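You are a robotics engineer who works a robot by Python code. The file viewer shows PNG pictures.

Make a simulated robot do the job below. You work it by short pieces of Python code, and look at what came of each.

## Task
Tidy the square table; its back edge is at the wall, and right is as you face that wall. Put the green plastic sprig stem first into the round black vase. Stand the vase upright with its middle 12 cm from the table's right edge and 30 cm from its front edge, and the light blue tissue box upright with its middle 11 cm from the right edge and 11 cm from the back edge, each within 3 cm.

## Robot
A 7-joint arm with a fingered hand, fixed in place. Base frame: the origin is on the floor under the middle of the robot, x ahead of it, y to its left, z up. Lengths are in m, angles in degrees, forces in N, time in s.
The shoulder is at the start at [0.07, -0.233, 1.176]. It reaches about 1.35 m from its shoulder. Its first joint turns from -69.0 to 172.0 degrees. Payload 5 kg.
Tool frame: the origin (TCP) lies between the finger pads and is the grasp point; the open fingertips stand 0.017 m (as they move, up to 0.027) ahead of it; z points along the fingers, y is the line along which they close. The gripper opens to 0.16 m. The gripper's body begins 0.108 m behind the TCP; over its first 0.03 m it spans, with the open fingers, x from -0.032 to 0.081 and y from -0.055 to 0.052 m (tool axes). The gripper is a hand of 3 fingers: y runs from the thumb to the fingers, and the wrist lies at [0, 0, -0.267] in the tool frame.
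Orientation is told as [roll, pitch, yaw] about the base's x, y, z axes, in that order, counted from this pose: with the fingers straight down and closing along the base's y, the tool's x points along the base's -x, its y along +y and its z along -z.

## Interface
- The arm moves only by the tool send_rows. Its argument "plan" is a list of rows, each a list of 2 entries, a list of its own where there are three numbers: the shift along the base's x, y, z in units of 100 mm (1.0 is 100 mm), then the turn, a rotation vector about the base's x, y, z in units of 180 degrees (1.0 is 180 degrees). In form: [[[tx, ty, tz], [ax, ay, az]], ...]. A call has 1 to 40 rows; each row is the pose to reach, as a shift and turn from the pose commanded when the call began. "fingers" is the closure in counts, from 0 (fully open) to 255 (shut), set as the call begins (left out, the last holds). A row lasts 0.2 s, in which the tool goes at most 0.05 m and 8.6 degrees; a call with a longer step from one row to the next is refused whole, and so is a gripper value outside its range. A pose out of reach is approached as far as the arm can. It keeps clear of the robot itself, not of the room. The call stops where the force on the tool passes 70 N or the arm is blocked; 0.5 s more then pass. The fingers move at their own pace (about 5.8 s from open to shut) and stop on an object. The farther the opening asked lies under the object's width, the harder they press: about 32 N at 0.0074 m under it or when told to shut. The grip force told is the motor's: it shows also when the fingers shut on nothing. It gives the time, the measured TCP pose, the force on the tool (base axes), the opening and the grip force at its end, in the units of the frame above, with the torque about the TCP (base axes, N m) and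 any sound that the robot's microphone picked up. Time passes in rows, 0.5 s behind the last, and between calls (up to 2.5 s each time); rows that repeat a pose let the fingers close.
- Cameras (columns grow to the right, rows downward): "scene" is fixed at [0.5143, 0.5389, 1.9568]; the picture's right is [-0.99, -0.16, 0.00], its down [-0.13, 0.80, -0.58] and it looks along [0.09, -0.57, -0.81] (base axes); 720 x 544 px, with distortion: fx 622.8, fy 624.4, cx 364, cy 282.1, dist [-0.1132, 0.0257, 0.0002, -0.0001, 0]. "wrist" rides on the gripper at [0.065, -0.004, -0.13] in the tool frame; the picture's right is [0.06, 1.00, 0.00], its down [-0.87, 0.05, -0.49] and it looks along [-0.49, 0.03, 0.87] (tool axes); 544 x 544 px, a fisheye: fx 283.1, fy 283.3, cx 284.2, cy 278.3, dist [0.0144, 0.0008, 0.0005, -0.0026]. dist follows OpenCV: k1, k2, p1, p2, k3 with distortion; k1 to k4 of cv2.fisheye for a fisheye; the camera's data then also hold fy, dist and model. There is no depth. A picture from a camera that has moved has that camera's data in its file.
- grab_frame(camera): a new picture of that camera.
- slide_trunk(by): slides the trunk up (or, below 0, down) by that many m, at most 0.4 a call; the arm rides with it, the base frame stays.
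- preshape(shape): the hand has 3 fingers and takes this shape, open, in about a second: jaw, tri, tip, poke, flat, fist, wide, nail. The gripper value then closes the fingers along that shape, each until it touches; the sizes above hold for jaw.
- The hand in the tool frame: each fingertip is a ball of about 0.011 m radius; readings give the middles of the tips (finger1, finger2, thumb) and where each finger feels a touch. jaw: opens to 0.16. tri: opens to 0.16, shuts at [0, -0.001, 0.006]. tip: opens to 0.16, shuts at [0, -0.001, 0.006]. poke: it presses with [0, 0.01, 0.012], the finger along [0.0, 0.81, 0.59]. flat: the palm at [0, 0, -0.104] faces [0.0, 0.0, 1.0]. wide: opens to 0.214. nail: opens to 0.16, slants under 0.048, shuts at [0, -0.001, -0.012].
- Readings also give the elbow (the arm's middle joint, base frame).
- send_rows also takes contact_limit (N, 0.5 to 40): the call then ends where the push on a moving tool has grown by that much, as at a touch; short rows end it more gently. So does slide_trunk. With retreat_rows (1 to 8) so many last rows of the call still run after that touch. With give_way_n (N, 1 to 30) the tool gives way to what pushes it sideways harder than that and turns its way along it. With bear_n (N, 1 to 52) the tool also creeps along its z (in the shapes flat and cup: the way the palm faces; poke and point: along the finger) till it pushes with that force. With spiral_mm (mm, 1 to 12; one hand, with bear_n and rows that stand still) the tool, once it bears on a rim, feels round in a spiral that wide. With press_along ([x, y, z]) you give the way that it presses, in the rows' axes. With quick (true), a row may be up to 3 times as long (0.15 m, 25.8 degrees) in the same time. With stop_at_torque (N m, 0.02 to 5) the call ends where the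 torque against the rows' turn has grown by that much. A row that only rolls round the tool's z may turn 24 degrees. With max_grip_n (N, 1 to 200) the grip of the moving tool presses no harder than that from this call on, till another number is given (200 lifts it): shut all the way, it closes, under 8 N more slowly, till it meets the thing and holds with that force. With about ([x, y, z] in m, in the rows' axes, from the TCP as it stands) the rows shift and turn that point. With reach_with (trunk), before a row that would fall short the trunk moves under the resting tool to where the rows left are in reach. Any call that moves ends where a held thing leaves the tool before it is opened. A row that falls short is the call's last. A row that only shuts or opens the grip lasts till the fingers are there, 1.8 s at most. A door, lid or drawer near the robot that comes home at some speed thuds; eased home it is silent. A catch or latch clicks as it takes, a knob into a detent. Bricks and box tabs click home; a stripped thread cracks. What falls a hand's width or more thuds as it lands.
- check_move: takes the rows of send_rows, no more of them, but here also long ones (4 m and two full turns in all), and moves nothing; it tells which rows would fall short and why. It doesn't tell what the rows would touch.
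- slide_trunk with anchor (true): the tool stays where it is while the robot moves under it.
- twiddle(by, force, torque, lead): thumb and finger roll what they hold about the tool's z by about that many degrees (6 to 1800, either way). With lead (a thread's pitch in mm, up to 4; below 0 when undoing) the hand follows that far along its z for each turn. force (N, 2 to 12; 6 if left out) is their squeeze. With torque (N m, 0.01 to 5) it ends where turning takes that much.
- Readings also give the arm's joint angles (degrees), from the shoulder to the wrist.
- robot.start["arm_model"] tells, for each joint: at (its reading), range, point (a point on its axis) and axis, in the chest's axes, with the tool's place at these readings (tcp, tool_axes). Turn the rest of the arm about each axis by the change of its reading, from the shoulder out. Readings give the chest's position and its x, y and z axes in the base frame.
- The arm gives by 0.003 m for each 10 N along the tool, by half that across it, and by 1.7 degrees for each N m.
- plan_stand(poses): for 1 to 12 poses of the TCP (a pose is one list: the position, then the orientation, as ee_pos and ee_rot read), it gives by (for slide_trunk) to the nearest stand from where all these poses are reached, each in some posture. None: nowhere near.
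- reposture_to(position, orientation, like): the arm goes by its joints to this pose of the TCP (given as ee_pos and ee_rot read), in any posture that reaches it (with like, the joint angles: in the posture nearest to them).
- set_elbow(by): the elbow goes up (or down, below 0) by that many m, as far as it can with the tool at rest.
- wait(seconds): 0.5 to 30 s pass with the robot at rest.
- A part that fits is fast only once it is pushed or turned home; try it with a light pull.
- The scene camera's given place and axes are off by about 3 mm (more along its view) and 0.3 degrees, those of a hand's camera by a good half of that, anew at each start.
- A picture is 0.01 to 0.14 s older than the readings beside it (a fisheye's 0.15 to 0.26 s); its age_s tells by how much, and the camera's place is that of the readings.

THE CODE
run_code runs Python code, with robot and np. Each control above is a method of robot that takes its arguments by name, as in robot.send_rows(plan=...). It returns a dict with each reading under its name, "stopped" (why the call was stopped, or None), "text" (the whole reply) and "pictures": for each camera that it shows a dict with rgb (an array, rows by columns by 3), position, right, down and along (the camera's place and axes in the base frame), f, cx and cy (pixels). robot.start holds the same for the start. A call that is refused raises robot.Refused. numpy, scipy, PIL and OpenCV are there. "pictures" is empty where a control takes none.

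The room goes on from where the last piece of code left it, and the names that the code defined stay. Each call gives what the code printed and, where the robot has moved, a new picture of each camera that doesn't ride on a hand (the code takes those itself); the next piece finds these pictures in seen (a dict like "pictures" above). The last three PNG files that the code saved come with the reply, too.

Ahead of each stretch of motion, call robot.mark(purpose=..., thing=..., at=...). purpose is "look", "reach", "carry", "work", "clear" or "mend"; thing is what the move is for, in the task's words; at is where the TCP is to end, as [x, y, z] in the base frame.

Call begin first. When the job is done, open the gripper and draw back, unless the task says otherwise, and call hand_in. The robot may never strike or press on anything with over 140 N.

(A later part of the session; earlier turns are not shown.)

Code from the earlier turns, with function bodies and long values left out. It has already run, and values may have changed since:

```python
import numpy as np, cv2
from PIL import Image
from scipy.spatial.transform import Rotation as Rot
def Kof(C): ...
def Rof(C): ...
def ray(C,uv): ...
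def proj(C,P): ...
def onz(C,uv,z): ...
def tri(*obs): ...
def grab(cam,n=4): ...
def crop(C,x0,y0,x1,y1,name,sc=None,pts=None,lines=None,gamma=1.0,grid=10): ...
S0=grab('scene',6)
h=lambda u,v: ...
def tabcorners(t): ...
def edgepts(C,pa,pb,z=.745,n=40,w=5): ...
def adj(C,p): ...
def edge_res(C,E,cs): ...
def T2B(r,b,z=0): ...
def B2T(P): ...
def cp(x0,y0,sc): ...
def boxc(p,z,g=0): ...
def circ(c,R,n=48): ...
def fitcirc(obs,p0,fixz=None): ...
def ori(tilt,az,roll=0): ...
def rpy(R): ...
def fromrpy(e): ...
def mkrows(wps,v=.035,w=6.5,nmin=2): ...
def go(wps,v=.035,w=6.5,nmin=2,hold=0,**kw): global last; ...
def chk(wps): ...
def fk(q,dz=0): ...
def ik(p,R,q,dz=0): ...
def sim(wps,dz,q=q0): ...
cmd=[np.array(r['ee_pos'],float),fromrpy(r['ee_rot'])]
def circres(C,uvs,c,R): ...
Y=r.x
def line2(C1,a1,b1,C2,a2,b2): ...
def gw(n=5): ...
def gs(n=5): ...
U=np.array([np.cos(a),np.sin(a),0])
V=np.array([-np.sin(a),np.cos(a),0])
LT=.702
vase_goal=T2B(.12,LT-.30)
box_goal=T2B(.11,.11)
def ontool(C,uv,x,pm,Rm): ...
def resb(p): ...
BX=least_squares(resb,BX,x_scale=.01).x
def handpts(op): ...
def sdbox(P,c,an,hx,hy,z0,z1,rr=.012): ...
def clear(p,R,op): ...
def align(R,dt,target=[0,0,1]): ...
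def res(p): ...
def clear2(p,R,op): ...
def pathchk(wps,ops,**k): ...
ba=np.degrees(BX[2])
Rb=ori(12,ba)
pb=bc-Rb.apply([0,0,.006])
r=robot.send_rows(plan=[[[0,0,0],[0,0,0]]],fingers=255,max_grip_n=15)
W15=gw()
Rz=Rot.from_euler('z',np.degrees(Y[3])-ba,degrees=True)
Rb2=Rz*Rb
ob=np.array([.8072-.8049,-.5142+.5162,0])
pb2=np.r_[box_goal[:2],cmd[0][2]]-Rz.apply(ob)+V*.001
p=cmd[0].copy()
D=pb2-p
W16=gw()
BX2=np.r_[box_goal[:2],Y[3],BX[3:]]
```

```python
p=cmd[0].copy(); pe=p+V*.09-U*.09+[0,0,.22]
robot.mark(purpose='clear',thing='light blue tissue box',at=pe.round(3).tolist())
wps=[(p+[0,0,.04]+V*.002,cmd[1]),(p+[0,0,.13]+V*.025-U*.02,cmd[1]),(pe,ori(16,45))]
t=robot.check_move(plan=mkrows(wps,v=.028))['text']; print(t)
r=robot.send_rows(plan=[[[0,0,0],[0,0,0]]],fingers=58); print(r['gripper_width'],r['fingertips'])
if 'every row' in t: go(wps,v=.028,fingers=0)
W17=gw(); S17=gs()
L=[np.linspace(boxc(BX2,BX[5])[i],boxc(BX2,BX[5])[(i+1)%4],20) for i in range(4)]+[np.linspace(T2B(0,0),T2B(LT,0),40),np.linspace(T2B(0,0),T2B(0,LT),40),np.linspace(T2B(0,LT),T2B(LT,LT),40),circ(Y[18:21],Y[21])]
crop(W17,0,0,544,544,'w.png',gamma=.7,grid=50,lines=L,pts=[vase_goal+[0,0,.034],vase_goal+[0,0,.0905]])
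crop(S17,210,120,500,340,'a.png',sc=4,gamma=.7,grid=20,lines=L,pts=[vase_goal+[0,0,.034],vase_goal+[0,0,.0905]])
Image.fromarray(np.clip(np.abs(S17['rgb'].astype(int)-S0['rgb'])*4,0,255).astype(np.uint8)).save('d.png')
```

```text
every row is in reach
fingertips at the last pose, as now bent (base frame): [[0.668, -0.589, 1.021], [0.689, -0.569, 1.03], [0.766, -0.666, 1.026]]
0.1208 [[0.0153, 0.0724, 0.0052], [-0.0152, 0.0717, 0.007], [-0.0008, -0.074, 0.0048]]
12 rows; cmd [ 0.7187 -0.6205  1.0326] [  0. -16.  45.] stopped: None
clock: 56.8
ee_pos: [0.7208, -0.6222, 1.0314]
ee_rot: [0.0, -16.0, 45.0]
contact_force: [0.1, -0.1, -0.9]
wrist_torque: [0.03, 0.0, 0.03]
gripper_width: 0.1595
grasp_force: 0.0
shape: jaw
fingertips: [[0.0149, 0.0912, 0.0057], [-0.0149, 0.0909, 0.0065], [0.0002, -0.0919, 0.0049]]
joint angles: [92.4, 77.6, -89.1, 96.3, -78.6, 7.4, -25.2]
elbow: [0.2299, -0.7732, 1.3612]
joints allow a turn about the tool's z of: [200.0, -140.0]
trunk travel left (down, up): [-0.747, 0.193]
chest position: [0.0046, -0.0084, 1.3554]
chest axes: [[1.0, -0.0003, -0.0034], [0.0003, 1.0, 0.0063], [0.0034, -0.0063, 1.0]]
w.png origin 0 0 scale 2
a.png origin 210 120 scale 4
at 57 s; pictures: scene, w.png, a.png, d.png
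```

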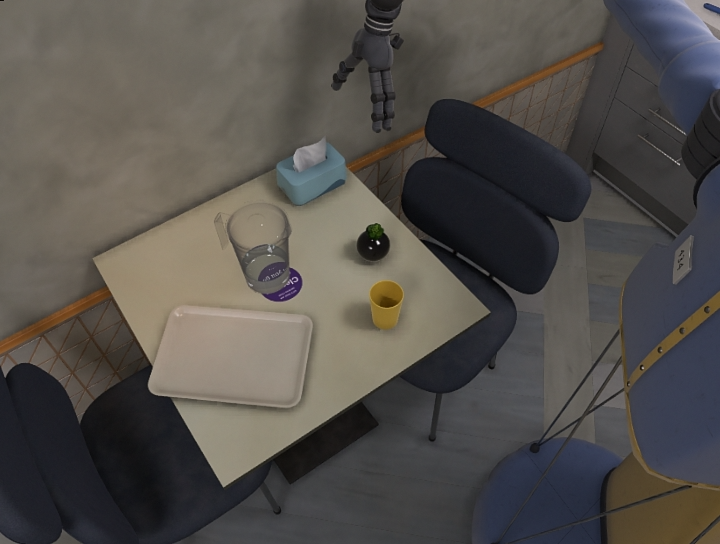

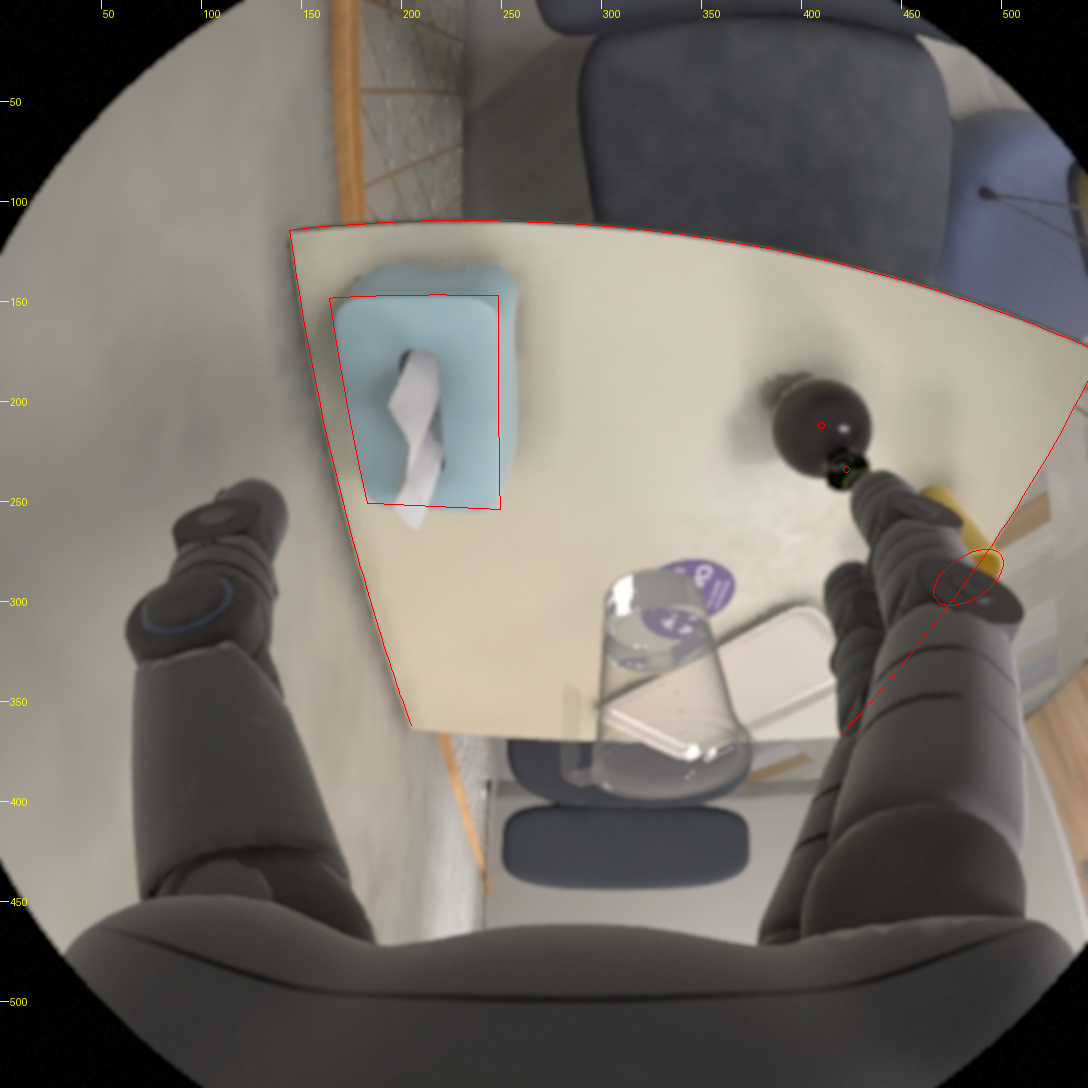

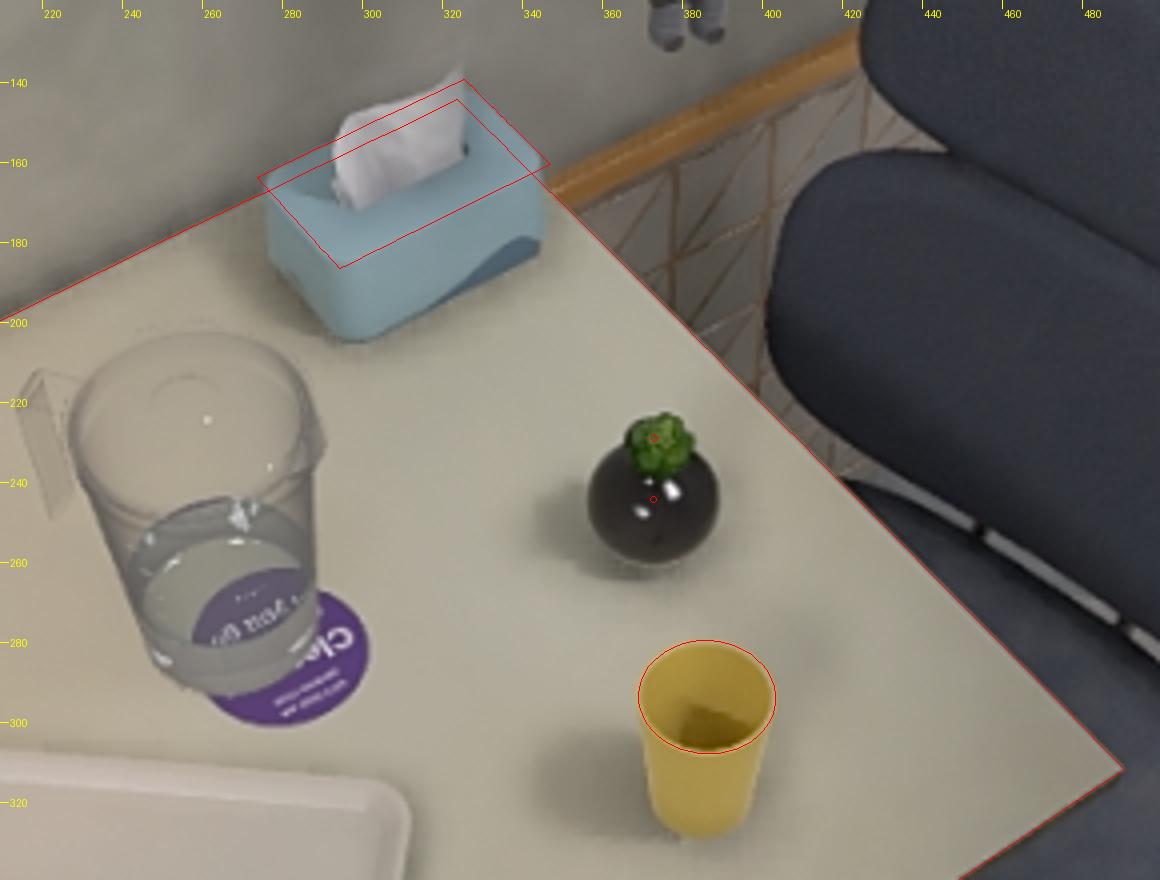

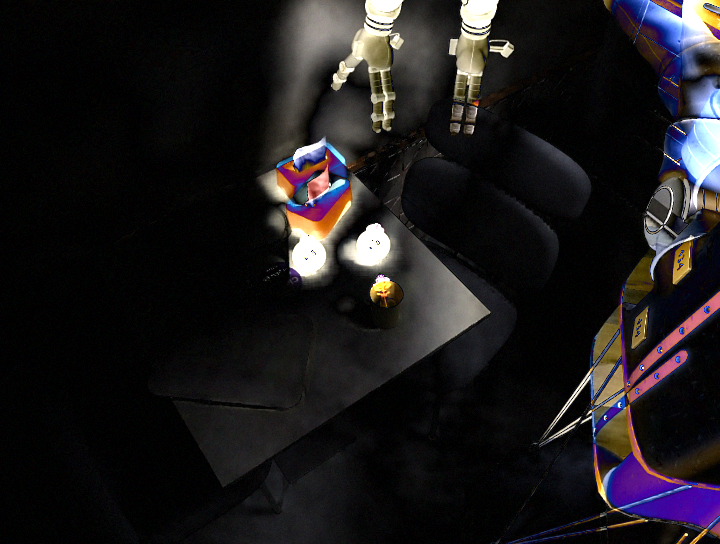

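Request:
hand_in()

```text
Handed in.
```

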